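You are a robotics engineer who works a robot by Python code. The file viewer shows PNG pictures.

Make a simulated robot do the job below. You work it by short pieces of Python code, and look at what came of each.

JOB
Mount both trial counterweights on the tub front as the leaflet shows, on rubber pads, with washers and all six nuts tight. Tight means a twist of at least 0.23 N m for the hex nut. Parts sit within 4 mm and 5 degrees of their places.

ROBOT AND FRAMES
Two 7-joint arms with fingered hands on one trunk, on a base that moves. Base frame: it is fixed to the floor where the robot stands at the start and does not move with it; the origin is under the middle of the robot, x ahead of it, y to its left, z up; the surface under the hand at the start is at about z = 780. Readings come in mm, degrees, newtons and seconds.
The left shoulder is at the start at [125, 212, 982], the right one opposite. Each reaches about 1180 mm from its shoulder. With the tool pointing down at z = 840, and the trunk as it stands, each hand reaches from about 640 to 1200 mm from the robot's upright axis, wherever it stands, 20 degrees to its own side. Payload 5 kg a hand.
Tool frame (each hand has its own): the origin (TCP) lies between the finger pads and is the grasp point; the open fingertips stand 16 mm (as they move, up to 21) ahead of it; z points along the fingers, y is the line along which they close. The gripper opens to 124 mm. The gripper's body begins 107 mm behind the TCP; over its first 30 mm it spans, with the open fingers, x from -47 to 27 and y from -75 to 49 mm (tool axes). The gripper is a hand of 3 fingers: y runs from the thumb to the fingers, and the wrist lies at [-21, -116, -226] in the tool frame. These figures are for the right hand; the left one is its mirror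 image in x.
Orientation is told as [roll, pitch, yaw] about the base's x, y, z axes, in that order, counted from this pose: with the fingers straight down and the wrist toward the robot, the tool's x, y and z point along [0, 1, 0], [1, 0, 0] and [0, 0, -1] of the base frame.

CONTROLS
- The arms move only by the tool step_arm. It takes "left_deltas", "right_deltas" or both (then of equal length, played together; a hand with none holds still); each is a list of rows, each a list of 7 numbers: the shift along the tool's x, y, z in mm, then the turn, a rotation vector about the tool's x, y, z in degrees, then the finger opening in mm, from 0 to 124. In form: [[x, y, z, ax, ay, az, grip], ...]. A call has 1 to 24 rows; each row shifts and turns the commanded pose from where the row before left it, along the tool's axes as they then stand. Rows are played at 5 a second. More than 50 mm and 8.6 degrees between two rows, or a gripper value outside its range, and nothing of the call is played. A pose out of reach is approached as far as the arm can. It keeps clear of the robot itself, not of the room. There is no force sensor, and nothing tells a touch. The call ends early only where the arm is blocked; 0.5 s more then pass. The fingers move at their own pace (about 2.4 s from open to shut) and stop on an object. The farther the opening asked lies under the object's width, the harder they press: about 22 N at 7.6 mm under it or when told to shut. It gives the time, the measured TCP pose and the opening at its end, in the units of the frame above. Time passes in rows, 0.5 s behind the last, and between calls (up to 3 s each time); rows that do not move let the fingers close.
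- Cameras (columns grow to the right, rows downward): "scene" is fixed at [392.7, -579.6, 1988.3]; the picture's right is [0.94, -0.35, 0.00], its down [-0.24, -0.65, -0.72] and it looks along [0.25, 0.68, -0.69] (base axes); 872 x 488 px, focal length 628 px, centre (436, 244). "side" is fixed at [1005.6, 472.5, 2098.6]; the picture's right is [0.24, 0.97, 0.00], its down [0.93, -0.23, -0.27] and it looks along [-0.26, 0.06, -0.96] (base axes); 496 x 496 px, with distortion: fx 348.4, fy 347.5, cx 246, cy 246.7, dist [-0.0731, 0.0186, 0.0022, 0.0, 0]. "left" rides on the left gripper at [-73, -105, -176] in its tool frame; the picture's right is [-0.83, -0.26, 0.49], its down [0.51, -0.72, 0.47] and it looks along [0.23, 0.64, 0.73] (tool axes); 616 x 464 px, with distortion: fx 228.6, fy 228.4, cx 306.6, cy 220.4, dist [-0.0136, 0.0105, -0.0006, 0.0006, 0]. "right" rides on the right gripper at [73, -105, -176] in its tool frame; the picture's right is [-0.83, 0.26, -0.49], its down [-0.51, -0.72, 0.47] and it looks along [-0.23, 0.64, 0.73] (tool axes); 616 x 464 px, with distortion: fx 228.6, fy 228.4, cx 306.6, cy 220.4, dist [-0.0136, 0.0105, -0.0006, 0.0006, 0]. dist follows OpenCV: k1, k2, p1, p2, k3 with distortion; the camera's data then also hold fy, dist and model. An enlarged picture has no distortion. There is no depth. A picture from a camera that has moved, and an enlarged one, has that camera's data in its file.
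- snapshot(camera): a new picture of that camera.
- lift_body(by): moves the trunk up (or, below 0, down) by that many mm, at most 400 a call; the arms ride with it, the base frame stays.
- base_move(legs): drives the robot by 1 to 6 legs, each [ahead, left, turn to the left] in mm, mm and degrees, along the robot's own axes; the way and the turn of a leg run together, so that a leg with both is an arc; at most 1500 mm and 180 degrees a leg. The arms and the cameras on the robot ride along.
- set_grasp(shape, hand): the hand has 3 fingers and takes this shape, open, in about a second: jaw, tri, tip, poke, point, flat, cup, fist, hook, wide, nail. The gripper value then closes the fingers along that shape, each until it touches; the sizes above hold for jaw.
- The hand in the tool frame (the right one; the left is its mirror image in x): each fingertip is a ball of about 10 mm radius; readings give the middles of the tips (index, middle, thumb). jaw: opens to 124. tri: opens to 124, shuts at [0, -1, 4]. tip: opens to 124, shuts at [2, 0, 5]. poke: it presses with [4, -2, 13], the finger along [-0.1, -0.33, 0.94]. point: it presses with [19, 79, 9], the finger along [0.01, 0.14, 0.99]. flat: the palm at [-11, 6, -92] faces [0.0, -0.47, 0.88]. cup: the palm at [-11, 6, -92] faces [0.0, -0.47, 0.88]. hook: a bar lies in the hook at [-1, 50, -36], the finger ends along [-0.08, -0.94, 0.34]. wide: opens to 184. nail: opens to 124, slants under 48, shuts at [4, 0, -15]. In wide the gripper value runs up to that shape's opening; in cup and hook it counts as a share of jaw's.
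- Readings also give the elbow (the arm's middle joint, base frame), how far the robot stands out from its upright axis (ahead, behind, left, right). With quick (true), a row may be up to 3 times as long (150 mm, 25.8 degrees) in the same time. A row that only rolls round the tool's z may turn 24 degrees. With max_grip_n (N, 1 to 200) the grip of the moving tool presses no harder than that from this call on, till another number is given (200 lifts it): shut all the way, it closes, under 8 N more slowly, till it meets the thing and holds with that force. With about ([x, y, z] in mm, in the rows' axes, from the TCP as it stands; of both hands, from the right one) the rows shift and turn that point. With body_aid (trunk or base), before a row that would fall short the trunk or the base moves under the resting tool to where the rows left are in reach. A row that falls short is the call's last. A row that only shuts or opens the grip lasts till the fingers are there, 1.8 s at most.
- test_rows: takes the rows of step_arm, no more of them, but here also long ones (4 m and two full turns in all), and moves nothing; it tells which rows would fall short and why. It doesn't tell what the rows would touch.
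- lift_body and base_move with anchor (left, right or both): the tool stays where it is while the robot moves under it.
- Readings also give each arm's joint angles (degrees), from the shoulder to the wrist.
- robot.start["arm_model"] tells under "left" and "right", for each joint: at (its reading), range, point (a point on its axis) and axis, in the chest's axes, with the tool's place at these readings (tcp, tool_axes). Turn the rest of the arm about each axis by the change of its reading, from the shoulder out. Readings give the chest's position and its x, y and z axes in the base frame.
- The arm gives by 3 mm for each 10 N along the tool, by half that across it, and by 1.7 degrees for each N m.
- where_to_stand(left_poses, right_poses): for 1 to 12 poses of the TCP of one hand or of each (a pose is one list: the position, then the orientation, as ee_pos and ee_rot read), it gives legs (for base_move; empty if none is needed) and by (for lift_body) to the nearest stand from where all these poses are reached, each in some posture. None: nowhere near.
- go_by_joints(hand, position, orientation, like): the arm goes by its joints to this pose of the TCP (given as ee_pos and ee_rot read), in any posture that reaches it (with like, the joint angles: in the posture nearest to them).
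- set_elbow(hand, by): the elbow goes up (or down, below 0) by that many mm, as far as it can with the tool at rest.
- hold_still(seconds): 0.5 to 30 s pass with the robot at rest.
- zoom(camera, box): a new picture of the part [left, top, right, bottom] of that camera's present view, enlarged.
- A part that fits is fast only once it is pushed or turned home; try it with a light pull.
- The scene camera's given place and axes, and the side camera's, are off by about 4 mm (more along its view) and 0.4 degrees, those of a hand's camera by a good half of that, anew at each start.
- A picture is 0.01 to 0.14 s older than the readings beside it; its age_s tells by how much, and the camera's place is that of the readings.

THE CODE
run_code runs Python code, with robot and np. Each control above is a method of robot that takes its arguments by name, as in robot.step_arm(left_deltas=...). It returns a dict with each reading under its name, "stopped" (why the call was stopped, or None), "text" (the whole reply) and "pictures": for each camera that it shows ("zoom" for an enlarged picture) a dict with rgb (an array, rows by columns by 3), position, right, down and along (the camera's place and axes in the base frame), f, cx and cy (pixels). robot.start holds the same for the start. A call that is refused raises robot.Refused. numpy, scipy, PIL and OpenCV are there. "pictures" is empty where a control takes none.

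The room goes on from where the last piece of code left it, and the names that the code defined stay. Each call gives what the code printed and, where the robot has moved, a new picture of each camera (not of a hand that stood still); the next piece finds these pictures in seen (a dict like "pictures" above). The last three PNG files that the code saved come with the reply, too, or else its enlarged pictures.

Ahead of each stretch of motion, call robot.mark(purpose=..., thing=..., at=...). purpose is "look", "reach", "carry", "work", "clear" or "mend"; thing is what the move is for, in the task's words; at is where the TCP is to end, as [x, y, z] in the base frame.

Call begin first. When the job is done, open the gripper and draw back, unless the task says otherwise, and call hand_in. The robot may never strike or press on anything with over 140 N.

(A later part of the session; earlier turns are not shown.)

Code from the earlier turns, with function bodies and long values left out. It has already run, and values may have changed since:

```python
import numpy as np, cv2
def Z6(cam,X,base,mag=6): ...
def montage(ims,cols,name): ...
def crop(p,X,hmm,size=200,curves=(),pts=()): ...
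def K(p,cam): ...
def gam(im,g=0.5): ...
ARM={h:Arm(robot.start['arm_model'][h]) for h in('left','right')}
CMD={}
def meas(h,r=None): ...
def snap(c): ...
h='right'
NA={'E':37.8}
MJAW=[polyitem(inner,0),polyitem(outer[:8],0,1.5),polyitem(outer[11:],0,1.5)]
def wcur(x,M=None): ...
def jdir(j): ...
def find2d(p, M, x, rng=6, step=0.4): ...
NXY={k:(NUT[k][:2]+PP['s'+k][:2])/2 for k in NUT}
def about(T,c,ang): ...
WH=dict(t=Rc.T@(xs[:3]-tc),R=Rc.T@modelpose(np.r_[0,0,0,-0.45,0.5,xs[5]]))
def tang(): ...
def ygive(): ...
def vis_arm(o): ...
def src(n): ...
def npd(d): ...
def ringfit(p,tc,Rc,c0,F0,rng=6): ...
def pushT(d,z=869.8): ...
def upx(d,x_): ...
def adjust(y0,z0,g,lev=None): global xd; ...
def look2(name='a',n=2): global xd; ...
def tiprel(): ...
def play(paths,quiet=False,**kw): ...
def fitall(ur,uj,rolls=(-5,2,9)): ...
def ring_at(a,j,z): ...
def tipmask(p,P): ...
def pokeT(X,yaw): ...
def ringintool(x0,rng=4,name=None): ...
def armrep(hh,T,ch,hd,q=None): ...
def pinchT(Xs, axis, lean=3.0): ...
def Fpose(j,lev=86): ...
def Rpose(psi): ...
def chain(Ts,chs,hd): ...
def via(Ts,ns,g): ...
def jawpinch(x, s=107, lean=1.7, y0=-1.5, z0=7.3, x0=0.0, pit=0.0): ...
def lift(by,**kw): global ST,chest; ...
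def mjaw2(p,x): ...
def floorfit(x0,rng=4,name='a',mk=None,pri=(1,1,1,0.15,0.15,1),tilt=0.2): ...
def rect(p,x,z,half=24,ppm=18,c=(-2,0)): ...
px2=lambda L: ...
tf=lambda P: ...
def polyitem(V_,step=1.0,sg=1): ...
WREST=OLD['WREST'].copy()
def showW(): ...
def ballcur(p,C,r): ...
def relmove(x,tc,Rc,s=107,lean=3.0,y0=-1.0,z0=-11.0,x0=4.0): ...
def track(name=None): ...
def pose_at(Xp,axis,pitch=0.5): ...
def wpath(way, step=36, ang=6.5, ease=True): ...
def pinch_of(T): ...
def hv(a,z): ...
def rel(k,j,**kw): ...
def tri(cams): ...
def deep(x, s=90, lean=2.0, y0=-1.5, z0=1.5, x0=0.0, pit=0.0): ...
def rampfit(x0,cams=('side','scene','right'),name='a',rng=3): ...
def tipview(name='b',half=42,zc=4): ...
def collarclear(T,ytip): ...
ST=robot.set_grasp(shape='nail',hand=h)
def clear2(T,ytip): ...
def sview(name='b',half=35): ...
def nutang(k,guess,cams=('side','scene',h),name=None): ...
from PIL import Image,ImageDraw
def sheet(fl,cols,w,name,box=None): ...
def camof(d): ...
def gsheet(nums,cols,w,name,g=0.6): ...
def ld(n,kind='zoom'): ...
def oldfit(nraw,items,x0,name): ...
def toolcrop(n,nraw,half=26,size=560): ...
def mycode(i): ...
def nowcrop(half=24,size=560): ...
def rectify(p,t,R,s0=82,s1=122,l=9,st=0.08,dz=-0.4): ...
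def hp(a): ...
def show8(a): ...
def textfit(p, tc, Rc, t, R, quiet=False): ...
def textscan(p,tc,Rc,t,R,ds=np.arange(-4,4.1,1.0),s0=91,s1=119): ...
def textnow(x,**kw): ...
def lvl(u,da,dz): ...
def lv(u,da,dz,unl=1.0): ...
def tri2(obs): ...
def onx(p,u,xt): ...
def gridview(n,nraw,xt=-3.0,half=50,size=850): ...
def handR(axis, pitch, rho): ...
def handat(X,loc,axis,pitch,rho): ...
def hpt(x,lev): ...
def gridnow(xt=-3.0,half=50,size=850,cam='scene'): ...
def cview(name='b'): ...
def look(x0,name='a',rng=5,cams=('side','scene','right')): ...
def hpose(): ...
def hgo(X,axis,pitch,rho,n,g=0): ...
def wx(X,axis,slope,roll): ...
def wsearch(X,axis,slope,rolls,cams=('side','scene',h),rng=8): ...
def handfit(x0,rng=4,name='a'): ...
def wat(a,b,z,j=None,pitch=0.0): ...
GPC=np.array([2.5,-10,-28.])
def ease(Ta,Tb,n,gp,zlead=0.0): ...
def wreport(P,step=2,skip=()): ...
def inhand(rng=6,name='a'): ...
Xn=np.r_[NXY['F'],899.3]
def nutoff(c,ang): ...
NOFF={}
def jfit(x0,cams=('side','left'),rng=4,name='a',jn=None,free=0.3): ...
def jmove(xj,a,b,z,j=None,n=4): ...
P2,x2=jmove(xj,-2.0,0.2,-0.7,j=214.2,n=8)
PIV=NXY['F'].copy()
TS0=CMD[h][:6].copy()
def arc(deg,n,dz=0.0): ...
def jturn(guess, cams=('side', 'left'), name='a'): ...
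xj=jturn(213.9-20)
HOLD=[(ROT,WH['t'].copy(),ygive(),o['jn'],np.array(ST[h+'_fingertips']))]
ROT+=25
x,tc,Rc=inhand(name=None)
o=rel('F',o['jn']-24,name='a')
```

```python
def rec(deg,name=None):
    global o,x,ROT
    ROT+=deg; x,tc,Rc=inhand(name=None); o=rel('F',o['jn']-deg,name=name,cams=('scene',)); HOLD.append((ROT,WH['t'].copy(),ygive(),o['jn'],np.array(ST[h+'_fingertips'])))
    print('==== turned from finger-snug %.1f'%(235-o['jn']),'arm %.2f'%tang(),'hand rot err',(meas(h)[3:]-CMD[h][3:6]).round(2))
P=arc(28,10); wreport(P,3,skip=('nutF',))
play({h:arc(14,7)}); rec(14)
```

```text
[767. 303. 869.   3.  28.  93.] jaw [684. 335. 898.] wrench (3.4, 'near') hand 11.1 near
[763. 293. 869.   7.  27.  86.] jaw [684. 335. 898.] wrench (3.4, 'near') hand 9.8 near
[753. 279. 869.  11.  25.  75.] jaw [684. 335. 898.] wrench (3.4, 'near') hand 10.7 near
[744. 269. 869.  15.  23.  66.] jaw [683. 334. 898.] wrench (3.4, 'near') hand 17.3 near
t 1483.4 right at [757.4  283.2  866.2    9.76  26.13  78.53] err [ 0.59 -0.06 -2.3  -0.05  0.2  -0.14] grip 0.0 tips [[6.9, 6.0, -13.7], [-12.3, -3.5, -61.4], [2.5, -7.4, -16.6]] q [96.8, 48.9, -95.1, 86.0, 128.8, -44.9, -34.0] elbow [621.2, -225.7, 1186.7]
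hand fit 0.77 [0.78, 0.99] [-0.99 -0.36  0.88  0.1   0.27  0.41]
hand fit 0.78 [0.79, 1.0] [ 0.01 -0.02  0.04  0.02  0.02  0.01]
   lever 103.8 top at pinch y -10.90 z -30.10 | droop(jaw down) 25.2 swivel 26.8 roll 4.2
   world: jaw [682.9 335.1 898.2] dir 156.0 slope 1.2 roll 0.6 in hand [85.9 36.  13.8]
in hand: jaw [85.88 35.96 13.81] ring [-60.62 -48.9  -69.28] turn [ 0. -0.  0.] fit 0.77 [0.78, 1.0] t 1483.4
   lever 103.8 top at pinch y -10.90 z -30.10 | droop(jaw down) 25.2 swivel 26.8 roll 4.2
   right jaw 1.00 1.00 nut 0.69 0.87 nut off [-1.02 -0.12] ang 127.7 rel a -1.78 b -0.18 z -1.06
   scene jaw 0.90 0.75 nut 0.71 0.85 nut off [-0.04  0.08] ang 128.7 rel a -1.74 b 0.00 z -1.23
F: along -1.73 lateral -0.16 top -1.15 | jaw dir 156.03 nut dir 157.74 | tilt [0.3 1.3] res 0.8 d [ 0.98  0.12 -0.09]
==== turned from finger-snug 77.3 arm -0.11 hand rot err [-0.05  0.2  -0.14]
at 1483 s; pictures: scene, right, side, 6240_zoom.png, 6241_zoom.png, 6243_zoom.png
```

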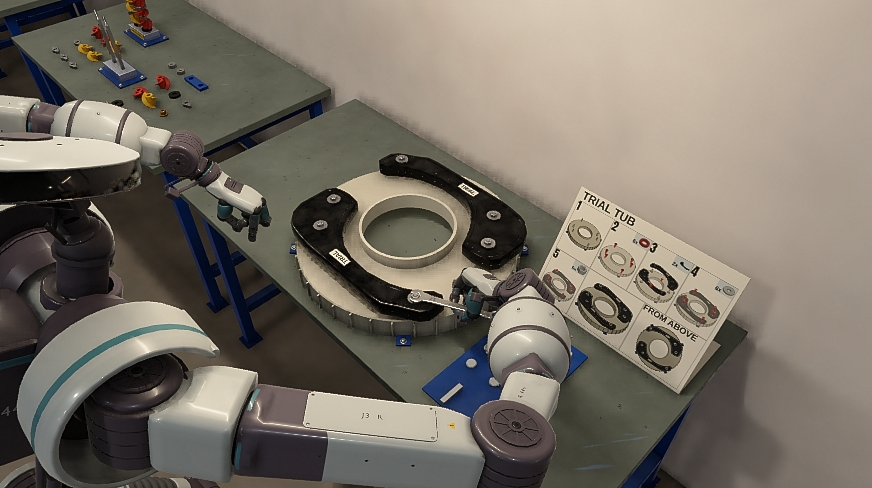

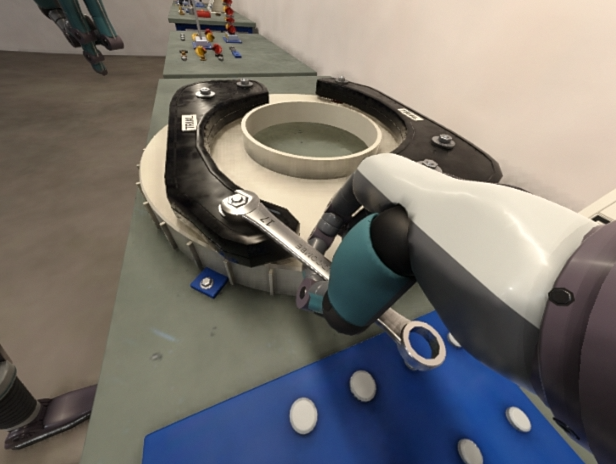

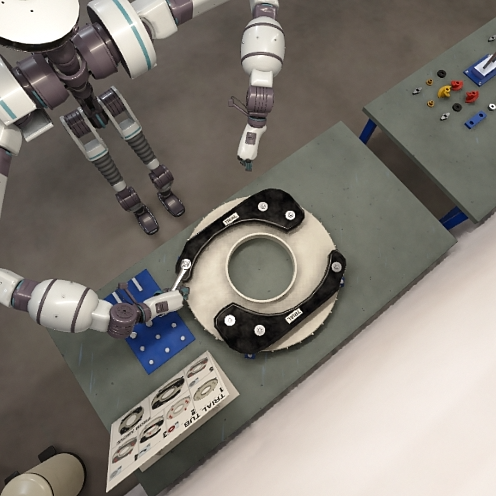

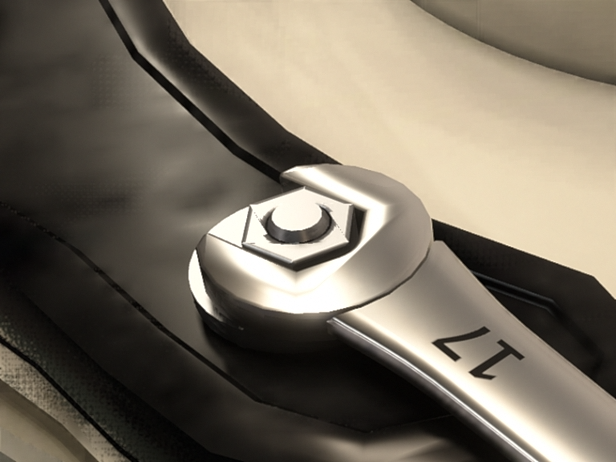

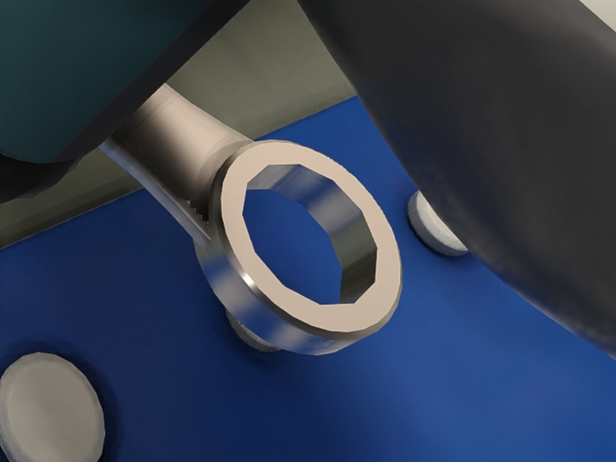

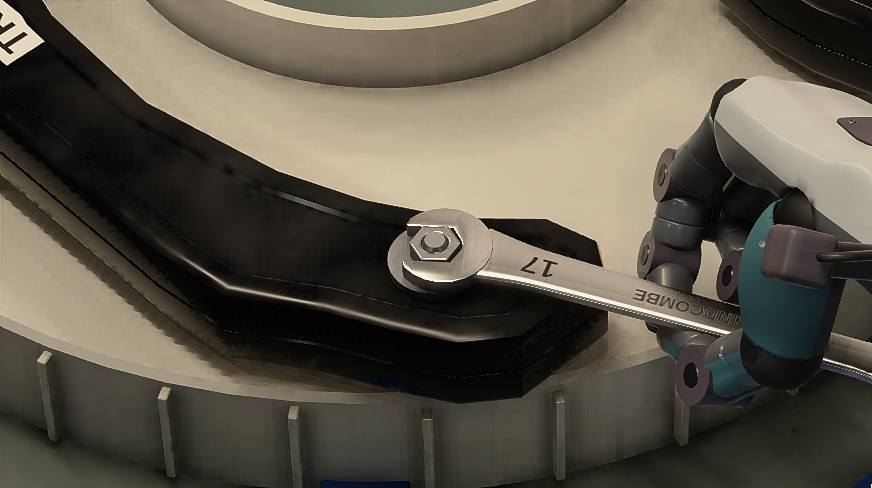

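```python
im0=gridnow(); play({h:arc(14,7)}); rec(14,name='a')
montage([im0,gridnow()],2,'b')
for r_ in HOLD: print(r_[0],r_[1].round(1),round(r_[2],2),round(r_[3],1),r_[4][1])
```

```text
t 1485.3 right at [744.7  267.5  868.9   15.62  22.75  64.62] err [ 2.79  0.74  0.4  -0.17 -0.04 -0.05] grip 0.0 tips [[6.4, 6.2, -12.7], [-11.8, -3.8, -65.1], [1.5, -8.7, -16.3]] q [100.8, 55.2, -102.0, 97.0, 120.2, -29.7, -16.3] elbow [603.7, -271.7, 1209.5]
hand fit 0.82 [0.81, 0.99] [-1.25 -0.01  0.67  0.41  0.76  1.19]
hand fit 0.82 [0.8, 1.0] [-0.04 -0.02 -0.02 -0.05  0.03  0.01]
   lever 103.5 top at pinch y -9.51 z -29.13 | droop(jaw down) 24.7 swivel 25.7 roll 4.2
   world: jaw [682.9 333.8 898.2] dir 143.3 slope 1.6 roll 0.8 in hand [87.2 35.4 13.7]
in hand: jaw [87.23 35.43 13.65] ring [-62.12 -46.12 -67.67] turn [0.01 0.03 0.02] fit 0.82 [0.8, 1.0] t 1485.3
   lever 103.6 top at pinch y -9.51 z -29.17 | droop(jaw down) 24.6 swivel 25.7 roll 4.2
   right jaw 1.00 1.00 nut 0.80 0.83 nut off [-0.62 -0.82] ang 114.2 rel a -1.73 b 0.04 z -1.00
   scene jaw 0.88 0.85 nut 0.68 0.98 nut off [-0.02  0.05] ang 116.0 rel a -1.91 b 0.41 z -0.83
F: along -1.91 lateral 0.30 top -0.80 | jaw dir 143.33 nut dir 144.28 | tilt [0.8 1.7] res 0.5 d [0.63 0.52 0.2 ]
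==== turned from finger-snug 90.7 arm 1.85 hand rot err [-0.17 -0.04 -0.05]
20.0 [84.7 36.6 14.4] -11.0 196.0 [-12.3  -3.6 -67.5]
45.0 [84.7 36.5 14.2] -10.62 171.5 [-11.3  -4.4 -64.1]
59.0 [85.9 36.  13.8] -10.87 157.7 [-12.3  -3.5 -61.4]
73.0 [87.2 35.4 13.7] -9.48 144.3 [-11.8  -3.8 -65.1]
at 1485 s; pictures: scene, right, side, a.png, b.png
```

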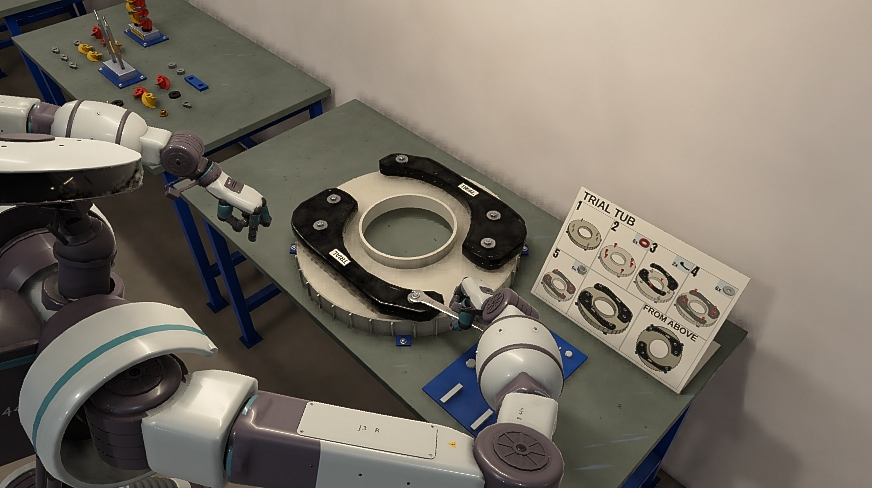

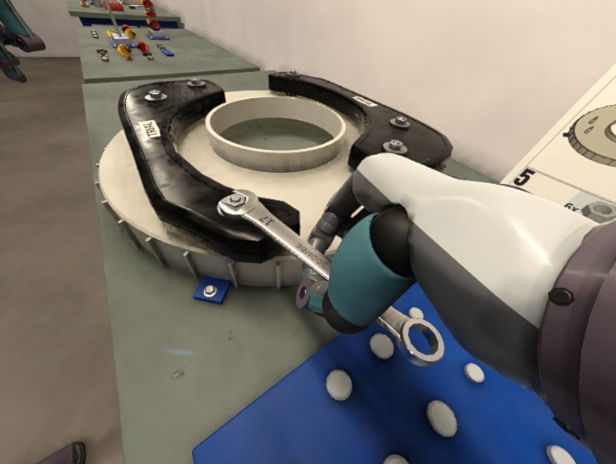

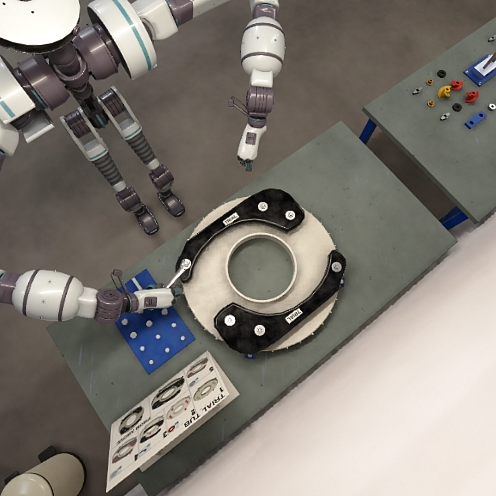

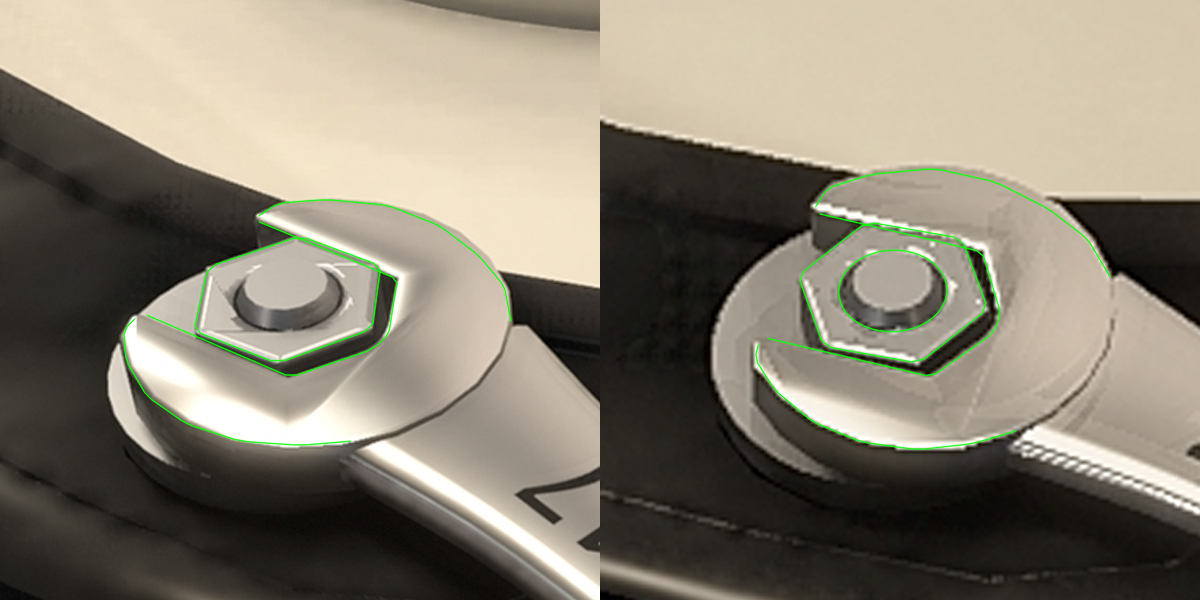

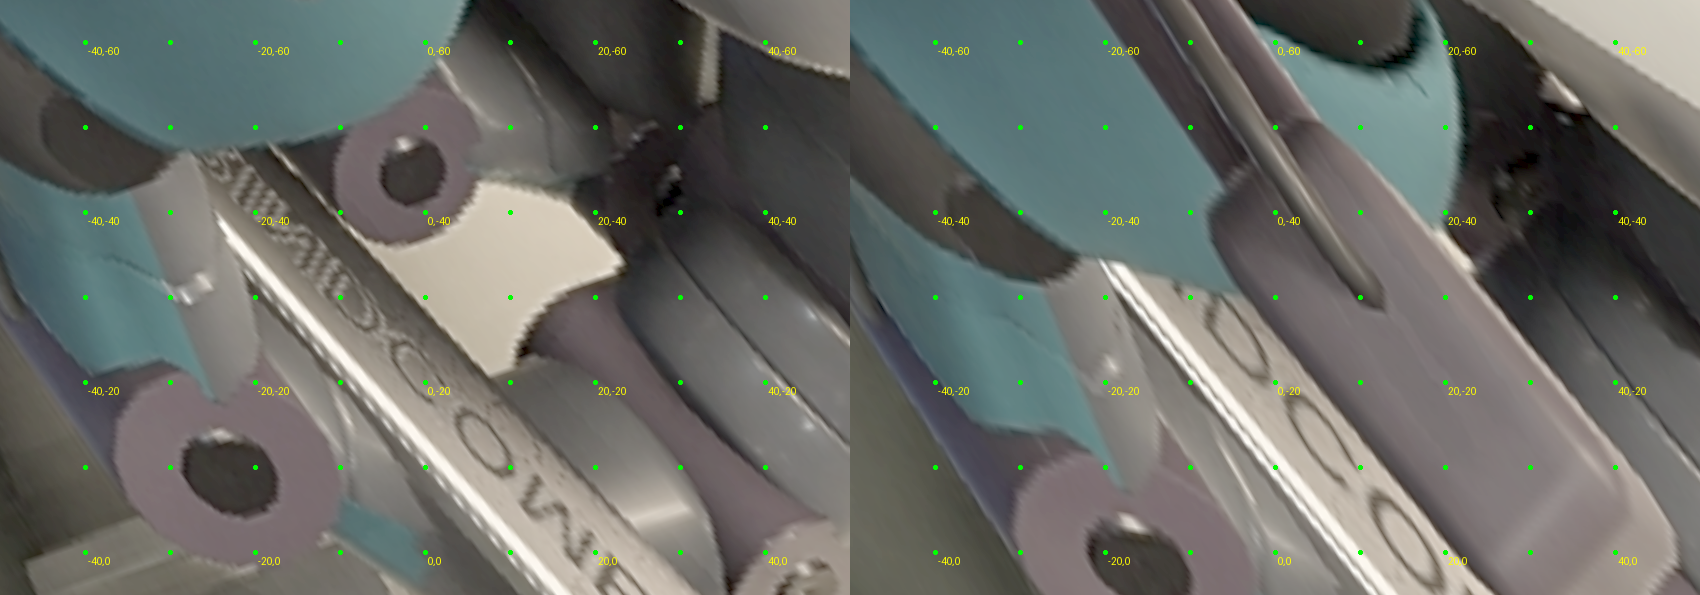

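```python
b4=dict(t=WH['t'].copy(),y=ygive(),z=depthz(),arm=tang(),va=vis_arm(o),jn=o['jn'],tips=np.array(ST[h+'_fingertips']))
im0=nowcrop(half=30,size=800)
play({h:arc(-3.0,3)}); rec(-3.0,name='a')
print('spring-back: handle y %.2f z %.2f | arm reading %.2f arm seen %.2f | nut %.2f'%(ygive()-b4['y'],depthz()-b4['z'],tang()-b4['arm'],vis_arm(o)-b4['va'],o['jn']-b4['jn']))
montage([im0,nowcrop(half=30,size=800)],2,'b')
```

```text
t 1486.4 right at [747.4  269.7  867.5   14.58  23.58  67.77] err [ 1.97 -0.28 -1.    0.   -0.    0.11] grip 0.0 tips [[6.7, 4.7, -14.1], [-11.7, -2.7, -66.2], [2.8, -7.4, -17.2]] q [99.4, 54.1, -99.7, 94.7, 122.6, -33.2, -20.8] elbow [609.4, -264.9, 1206.9]
hand fit 0.83 [0.78, 0.9] [ 0.48  1.17 -0.49 -1.2  -1.08 -1.58]
hand fit 0.84 [0.79, 1.0] [ 0.02  0.02  0.01 -0.03  0.03 -0.01]
   lever 106.5 top at pinch y -11.98 z -32.20 | droop(jaw down) 26.0 swivel 27.2 roll 5.0
   world: jaw [683.5 334.5 896.6] dir 144.7 slope 0.1 roll 0.9 in hand [87.  36.7 14.2]
in hand: jaw [86.97 36.68 14.16] ring [-57.66 -49.13 -71.2 ] turn [0. 0. 0.] fit 0.84 [0.79, 0.99] t 1486.4
   lever 106.5 top at pinch y -11.98 z -32.20 | droop(jaw down) 26.0 swivel 27.2 roll 5.0
   right jaw 1.00 1.00 nut 0.75 1.00 nut off [ 0.07 -2.39] ang 115.4 rel a -0.40 b -1.63 z -2.71
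   scene jaw 0.89 0.80 nut 0.67 0.89 nut off [-0.   0.1] ang 117.1 rel a -1.63 b -0.61 z -2.05
F: along -1.79 lateral -0.13 top -1.09 | jaw dir 144.72 nut dir 145.42 | tilt [-0.5  0.8] res 1.1 d [0.25 0.33 1.62]
==== turned from finger-snug 89.6 arm 0.44 hand rot err [ 0.   -0.    0.11]
spring-back: handle y -2.46 z -3.03 | arm reading -1.41 arm seen -0.91 | nut 1.14
at 1487 s; pictures: scene, right, side, a.png, b.png
```

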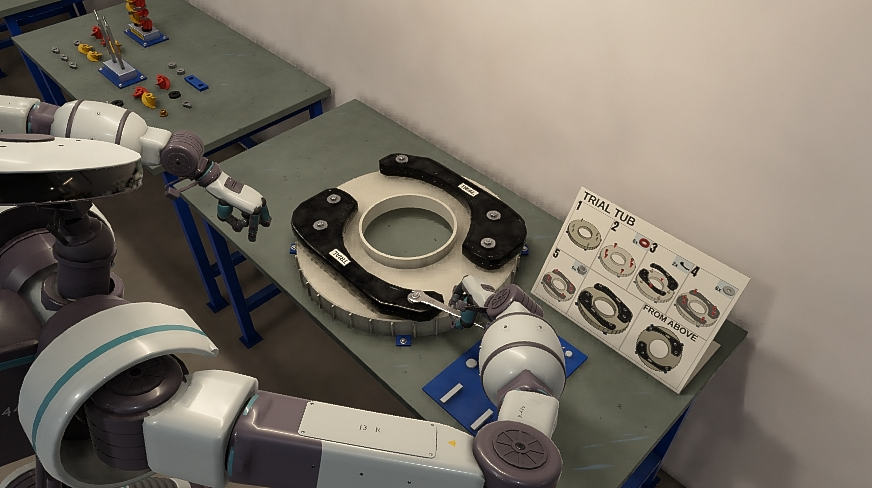

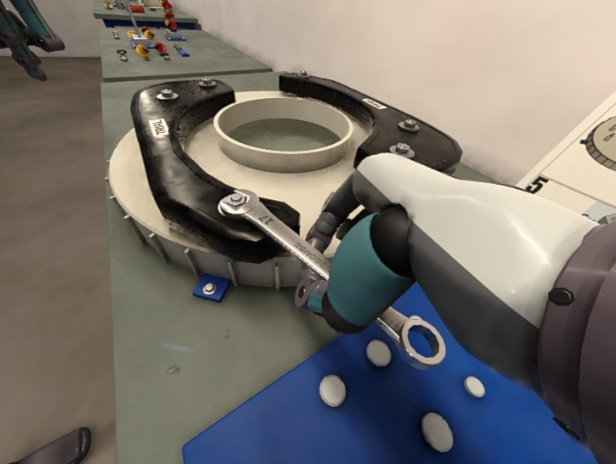

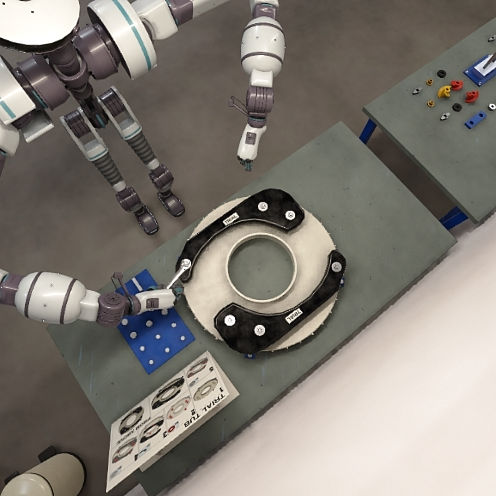

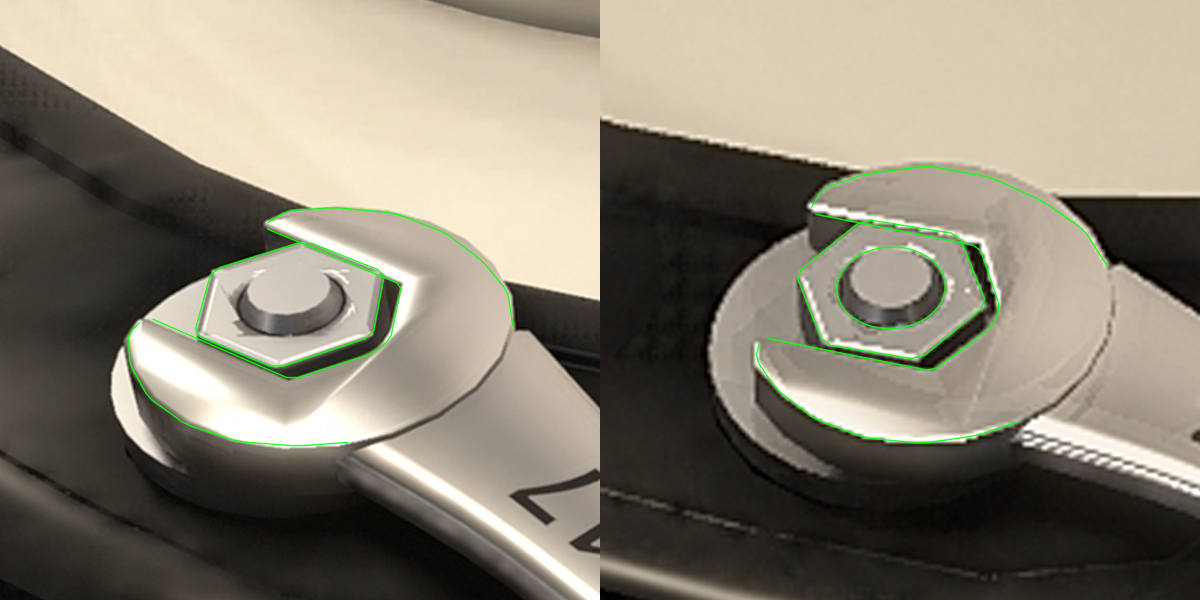

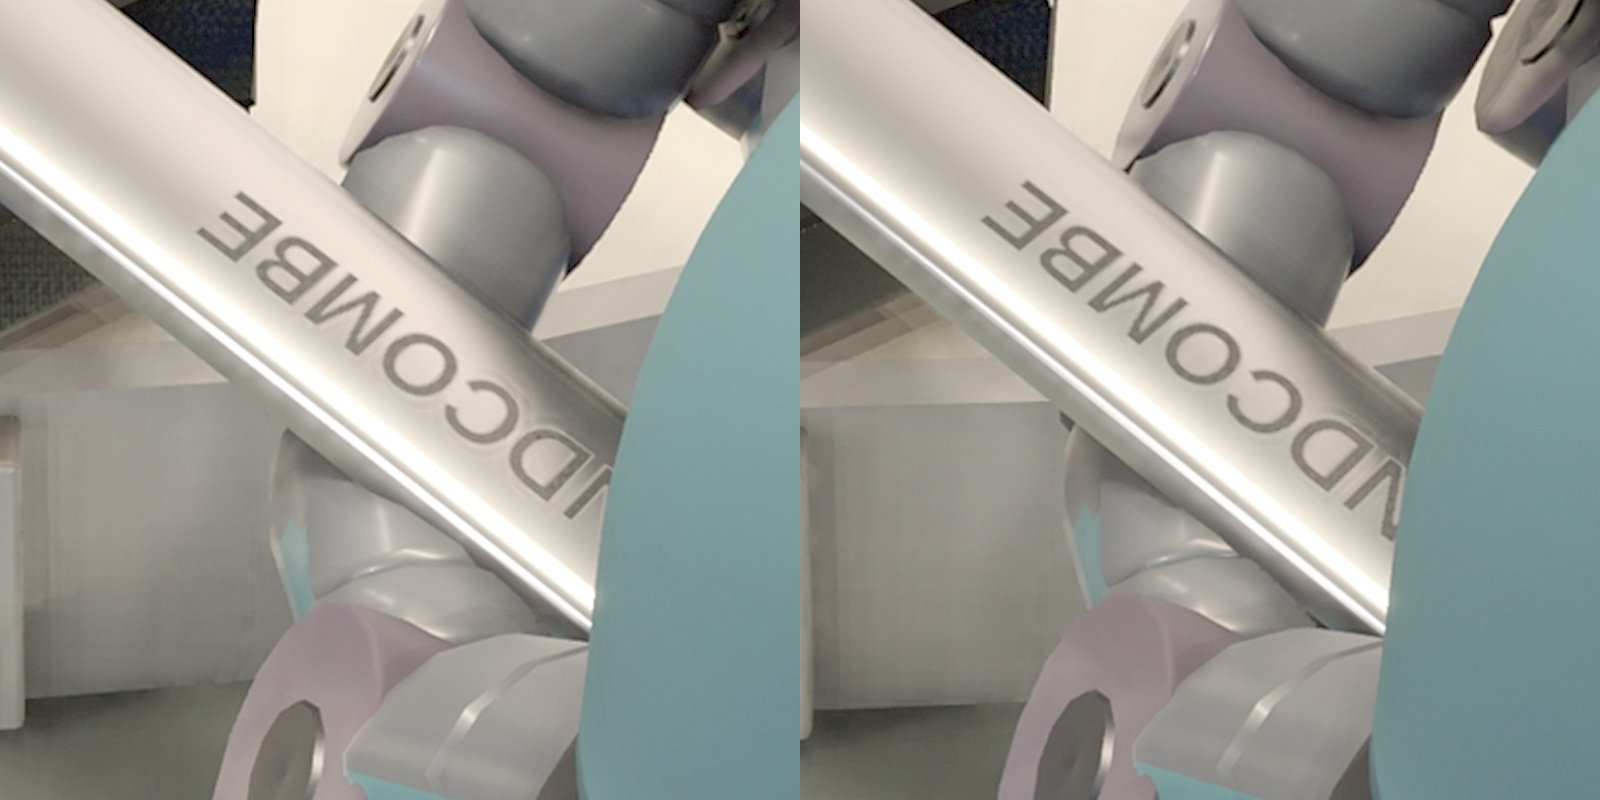

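```python
JE=o['jn']; NA['F']=(JE-30)%60
T0=CMD[h][:6].copy(); T1=about(T0,PIV,1.0); T2=T1.copy(); T2[:3]+=-27*jdir(JE)+[0,0,1.2]
P=np.vstack([np.r_[T0,0],np.r_[T1,0],ease(T1,T2,9,GPC)])
robot.mark(purpose='clear',thing='wrench off hex nut',at=[float(v) for v in T2[:3].round(0)])
play({h:P})
x,tc,Rc=inhand(rng=10); r_=x[:3]-Xn; print('along %.1f lateral %.1f top %.1f'%(r_@jdir(JE),r_@jdir(JE+90),r_[2]))
nutang('F',JE-30,name='b')
```

```text
t 1489.4 right at [768.7  254.8  868.1   14.36  23.95  68.48] err [-0.1  -0.97 -1.6   0.2   0.11 -0.19] grip 0.0 tips [[9.9, 5.0, -14.4], [-12.1, -2.7, -71.5], [2.8, -7.4, -17.2]] q [98.0, 54.0, -97.7, 90.9, 125.9, -36.6, -25.8] elbow [608.9, -263.0, 1203.3]
hand fit 0.89 [0.77, 0.96] [-4.36  1.26 -0.4  -2.99  2.76  1.53]
hand fit 0.86 [0.93, 1.0] [-0.03 -0.01 -0.05  0.02 -0.03  0.01]
   lever 110.3 top at pinch y -11.56 z -32.49 | droop(jaw down) 26.6 swivel 25.6 roll 8.8
   world: jaw [699.9 322.  898.2] dir 146.9 slope -0.2 roll 4.9 in hand [90.8 36.1 16.6]
along -22.4 lateral 1.2 top -1.1
F side 0.87 0.96 [-0.46  0.6 ] 114.7
F scene 0.77 0.89 [-0.15 -0.21] 115.8
F right 0.7 0.94 [-0.48 -0.92] 115.4
at 1489 s; pictures: scene, right, side, a.png, b.png
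```

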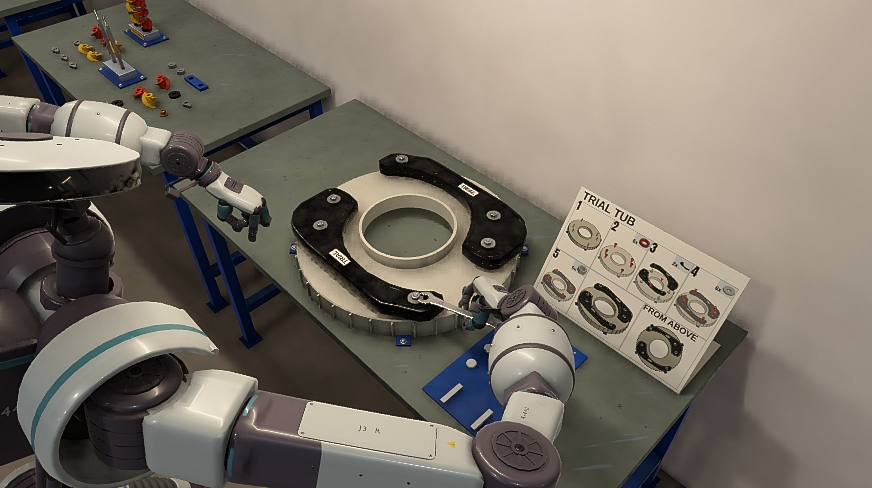

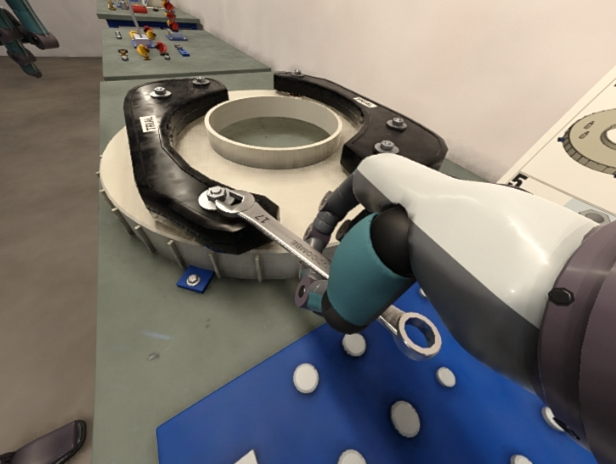

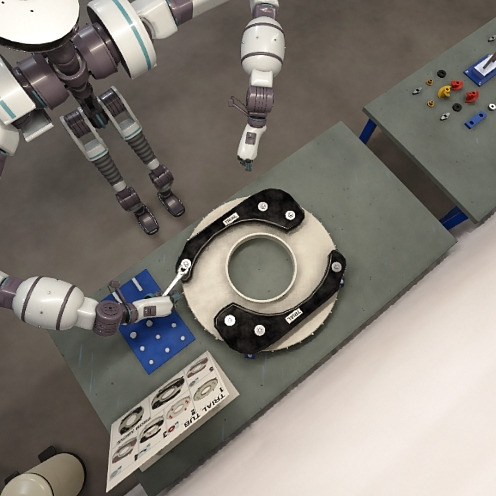

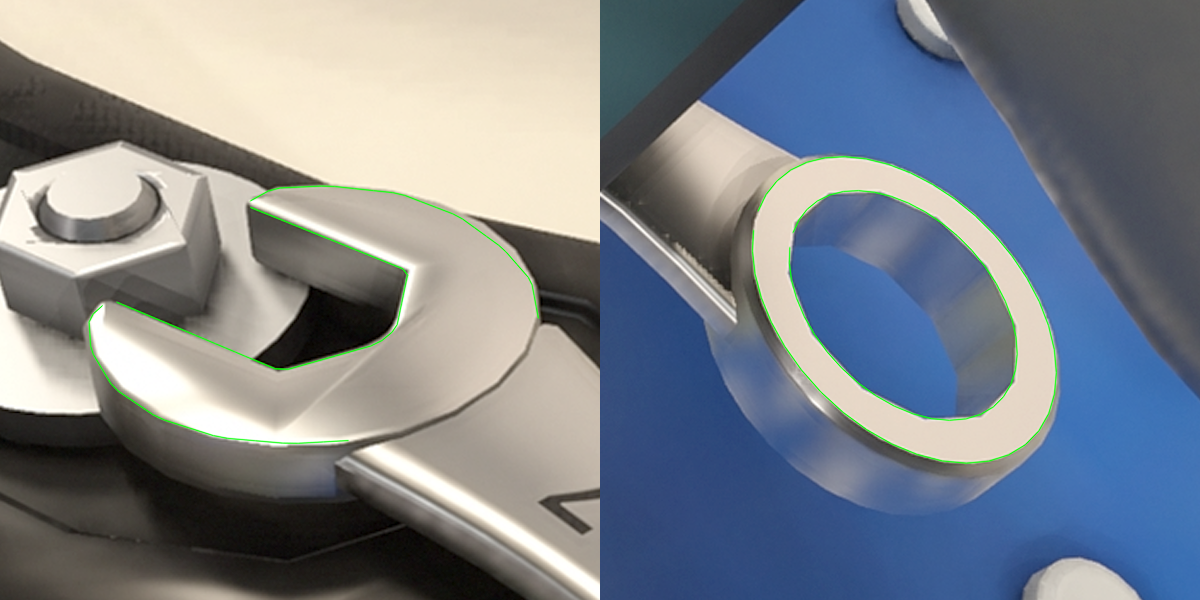

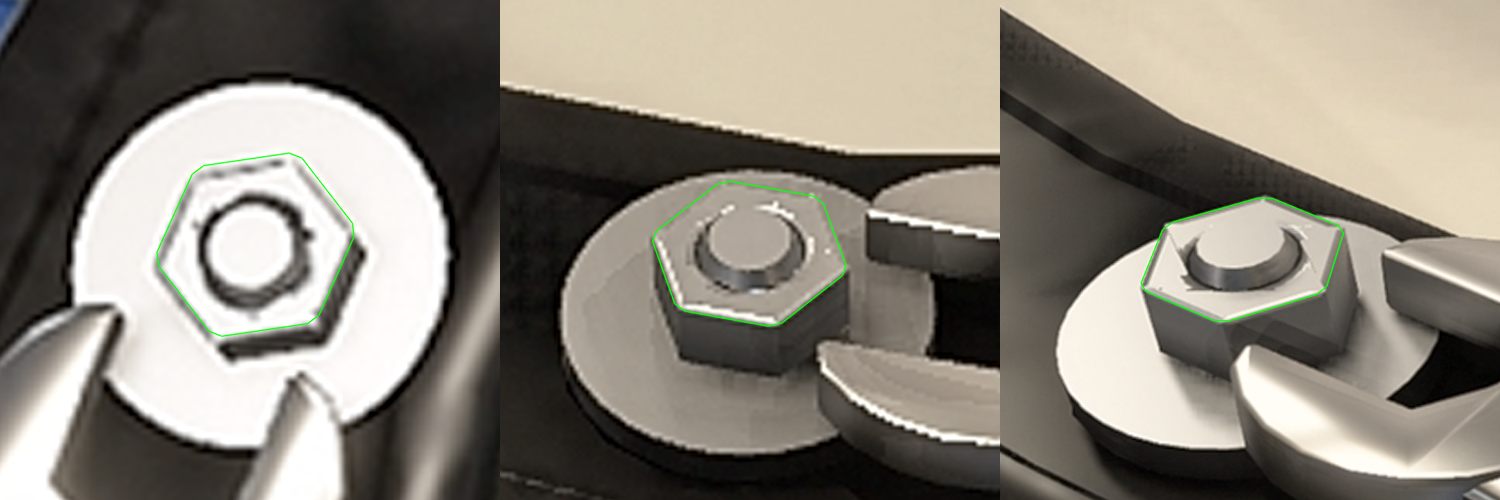

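```python
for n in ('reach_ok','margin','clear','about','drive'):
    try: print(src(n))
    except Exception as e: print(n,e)
print(WREST, ARM.keys() if isinstance(ARM,dict) else type(ARM)); 
print([ (j['range']) for j in robot.start['arm_model']['right']['joints']] if 'joints' in robot.start['arm_model']['right'] else robot.start['arm_model']['right'])
print(ST["right joints allow a turn about the tool's z of"], ST['right_joint angles'])
bs={c:K(snap(c),c) for c in ('side','scene')}
Xr=np.array([720.,90,790]); 
Image.fromarray(gam(crop(K(Z6('side',Xr,bs['side'],3.5),'side'),Xr,190,1000,wcur(np.array(WREST)))[0],0.8)).save('a.png')
```

```text
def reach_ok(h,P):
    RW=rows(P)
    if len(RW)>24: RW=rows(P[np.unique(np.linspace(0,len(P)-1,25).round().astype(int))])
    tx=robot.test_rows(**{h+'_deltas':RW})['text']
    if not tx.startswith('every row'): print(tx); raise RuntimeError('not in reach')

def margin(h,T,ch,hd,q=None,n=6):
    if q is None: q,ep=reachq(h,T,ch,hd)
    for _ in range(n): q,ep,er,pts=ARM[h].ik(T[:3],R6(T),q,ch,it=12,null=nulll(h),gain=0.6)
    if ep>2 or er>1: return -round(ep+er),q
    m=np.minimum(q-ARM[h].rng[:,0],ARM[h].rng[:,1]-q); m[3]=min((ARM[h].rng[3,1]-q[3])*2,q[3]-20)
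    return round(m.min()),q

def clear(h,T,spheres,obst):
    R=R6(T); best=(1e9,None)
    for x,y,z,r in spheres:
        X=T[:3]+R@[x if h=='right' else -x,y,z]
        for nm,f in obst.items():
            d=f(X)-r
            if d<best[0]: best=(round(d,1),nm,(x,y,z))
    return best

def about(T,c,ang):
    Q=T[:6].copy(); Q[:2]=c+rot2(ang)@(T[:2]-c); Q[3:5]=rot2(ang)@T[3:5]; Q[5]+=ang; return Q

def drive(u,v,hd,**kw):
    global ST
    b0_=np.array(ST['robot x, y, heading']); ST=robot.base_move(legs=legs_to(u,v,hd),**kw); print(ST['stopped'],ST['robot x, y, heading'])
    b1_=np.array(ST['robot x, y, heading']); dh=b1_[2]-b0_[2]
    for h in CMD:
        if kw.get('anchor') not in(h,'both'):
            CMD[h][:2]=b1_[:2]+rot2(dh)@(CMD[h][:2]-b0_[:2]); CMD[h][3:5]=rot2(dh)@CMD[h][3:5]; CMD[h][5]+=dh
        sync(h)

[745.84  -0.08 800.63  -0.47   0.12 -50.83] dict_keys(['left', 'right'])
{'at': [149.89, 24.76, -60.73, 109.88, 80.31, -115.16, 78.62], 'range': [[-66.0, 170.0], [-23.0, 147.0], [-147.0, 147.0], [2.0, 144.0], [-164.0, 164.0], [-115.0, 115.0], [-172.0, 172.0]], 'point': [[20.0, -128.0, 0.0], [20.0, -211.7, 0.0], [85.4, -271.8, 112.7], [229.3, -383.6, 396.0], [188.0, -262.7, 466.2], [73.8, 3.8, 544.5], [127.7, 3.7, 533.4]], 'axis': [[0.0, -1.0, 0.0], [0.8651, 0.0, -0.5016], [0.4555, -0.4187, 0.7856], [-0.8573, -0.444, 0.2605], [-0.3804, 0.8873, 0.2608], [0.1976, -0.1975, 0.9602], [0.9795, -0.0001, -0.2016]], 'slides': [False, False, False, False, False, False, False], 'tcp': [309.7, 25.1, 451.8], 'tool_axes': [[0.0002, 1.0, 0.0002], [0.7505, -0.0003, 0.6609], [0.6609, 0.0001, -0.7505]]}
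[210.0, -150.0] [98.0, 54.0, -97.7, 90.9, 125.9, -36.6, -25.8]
at 1489 s; pictures: a.png
```

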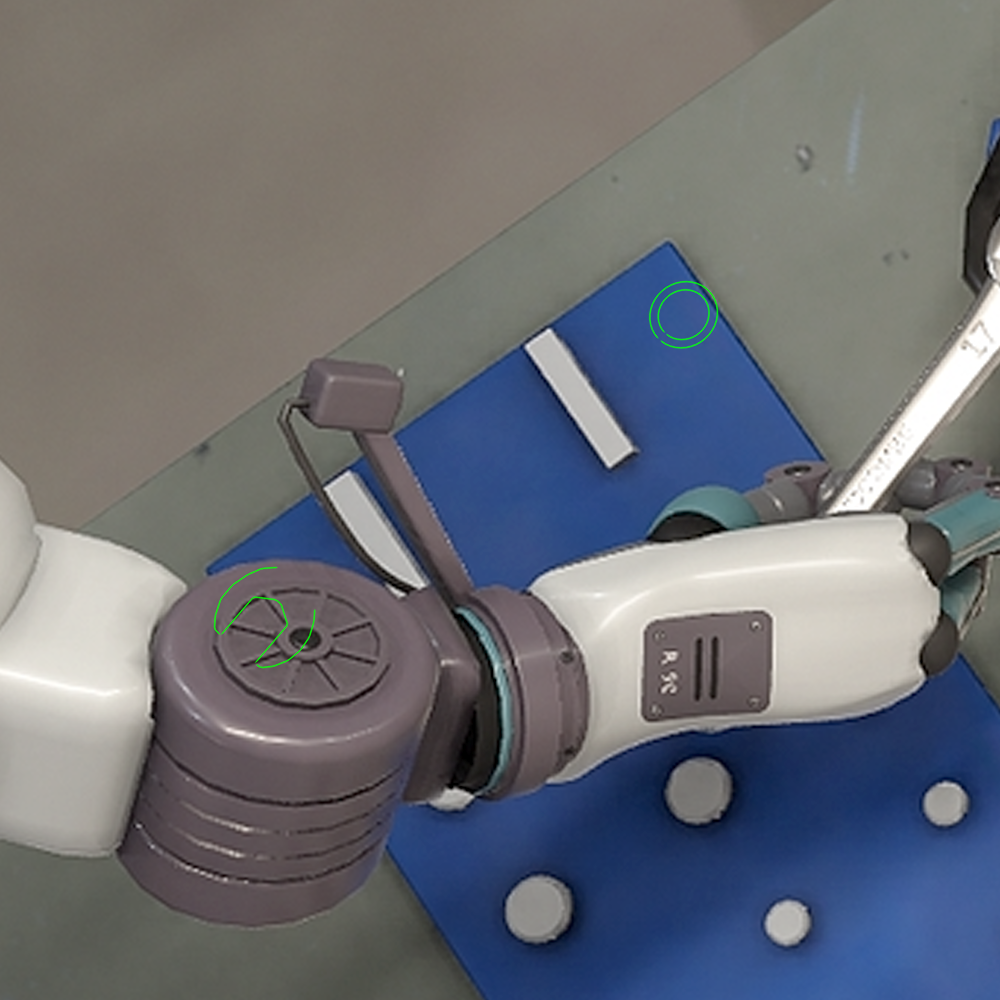

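```python
from PIL import Image
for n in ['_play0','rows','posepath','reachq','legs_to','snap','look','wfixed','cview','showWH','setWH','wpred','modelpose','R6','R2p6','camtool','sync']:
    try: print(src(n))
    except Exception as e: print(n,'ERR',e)
a=robot.snapshot(camera='scene')['pictures']['scene']['rgb']; b=robot.snapshot(camera='side')['pictures']['side']['rgb']; c=robot.snapshot(camera='right')['pictures']['right']['rgb']
Image.fromarray(a).resize((1744,976),Image.LANCZOS).save('a.png'); Image.fromarray(b).resize((992,992),Image.LANCZOS).save('b.png'); Image.fromarray(c).resize((1232,928),Image.LANCZOS).save('c.png')
```

```text
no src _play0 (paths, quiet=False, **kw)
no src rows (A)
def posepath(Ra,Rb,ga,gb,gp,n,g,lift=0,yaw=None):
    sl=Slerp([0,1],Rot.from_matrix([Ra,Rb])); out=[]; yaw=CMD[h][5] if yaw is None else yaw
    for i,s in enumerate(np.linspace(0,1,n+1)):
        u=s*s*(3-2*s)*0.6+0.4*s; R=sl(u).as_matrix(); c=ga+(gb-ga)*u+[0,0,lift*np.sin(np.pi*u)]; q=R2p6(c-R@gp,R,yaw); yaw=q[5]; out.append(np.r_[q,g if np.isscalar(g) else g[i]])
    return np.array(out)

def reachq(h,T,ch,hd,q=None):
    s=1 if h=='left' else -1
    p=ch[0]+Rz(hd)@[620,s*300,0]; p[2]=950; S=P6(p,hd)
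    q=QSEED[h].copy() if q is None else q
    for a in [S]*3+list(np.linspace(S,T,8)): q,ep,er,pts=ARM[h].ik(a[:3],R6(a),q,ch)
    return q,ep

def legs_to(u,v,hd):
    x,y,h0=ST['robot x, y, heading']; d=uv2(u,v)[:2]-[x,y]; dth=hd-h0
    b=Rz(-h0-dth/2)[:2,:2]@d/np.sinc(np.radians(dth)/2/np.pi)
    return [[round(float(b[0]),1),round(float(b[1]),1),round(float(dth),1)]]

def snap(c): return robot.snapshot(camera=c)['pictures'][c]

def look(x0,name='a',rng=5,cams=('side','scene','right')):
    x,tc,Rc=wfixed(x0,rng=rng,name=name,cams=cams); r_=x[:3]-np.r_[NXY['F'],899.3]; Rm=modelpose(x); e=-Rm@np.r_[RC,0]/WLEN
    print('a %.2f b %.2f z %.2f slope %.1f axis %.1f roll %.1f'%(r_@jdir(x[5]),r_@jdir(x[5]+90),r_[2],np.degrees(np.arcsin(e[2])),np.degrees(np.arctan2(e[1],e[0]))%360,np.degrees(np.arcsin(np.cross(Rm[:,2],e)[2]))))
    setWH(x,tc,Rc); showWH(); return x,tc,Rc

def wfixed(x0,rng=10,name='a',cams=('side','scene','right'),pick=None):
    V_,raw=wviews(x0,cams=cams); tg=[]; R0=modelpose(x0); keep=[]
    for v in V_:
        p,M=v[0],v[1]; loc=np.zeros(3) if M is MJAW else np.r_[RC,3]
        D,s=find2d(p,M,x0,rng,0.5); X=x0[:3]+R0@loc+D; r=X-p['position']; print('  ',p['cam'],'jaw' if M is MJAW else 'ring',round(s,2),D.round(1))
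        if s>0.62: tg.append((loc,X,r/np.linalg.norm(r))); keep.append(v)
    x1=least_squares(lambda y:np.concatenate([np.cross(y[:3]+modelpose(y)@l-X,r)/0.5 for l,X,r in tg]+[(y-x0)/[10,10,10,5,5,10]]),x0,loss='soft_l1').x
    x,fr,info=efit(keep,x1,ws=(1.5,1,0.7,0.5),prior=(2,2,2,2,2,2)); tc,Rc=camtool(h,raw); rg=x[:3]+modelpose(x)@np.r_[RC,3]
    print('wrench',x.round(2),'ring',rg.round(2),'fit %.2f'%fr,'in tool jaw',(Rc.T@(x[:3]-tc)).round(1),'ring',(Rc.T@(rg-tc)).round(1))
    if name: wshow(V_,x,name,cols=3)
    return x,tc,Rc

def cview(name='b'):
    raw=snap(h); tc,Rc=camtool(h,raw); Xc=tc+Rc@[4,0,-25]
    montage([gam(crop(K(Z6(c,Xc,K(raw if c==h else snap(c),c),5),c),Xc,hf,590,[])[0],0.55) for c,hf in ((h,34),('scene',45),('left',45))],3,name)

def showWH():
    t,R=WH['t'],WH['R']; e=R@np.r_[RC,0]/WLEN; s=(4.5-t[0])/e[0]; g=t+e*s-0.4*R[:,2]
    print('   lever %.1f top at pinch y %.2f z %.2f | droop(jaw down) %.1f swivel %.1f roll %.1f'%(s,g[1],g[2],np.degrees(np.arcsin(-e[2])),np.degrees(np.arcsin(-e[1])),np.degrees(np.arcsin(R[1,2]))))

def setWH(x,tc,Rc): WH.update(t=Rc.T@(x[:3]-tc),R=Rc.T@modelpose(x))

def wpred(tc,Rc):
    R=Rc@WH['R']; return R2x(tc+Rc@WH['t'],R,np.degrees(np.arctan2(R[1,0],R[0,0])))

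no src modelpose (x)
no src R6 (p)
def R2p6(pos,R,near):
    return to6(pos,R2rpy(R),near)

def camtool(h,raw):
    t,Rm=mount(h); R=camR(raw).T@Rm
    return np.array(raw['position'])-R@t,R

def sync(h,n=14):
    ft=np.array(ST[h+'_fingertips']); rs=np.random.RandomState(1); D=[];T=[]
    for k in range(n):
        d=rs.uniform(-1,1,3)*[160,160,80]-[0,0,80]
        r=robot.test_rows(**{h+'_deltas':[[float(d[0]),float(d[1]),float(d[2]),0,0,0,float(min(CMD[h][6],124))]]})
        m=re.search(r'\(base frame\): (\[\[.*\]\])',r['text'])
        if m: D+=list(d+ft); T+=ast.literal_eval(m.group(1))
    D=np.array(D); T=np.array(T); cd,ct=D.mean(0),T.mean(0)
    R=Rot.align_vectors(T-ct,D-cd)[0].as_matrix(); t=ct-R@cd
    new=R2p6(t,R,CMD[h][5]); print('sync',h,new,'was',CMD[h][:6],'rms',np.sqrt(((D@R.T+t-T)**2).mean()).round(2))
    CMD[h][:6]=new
at 1489 s; pictures: a.png, b.png, c.png
```

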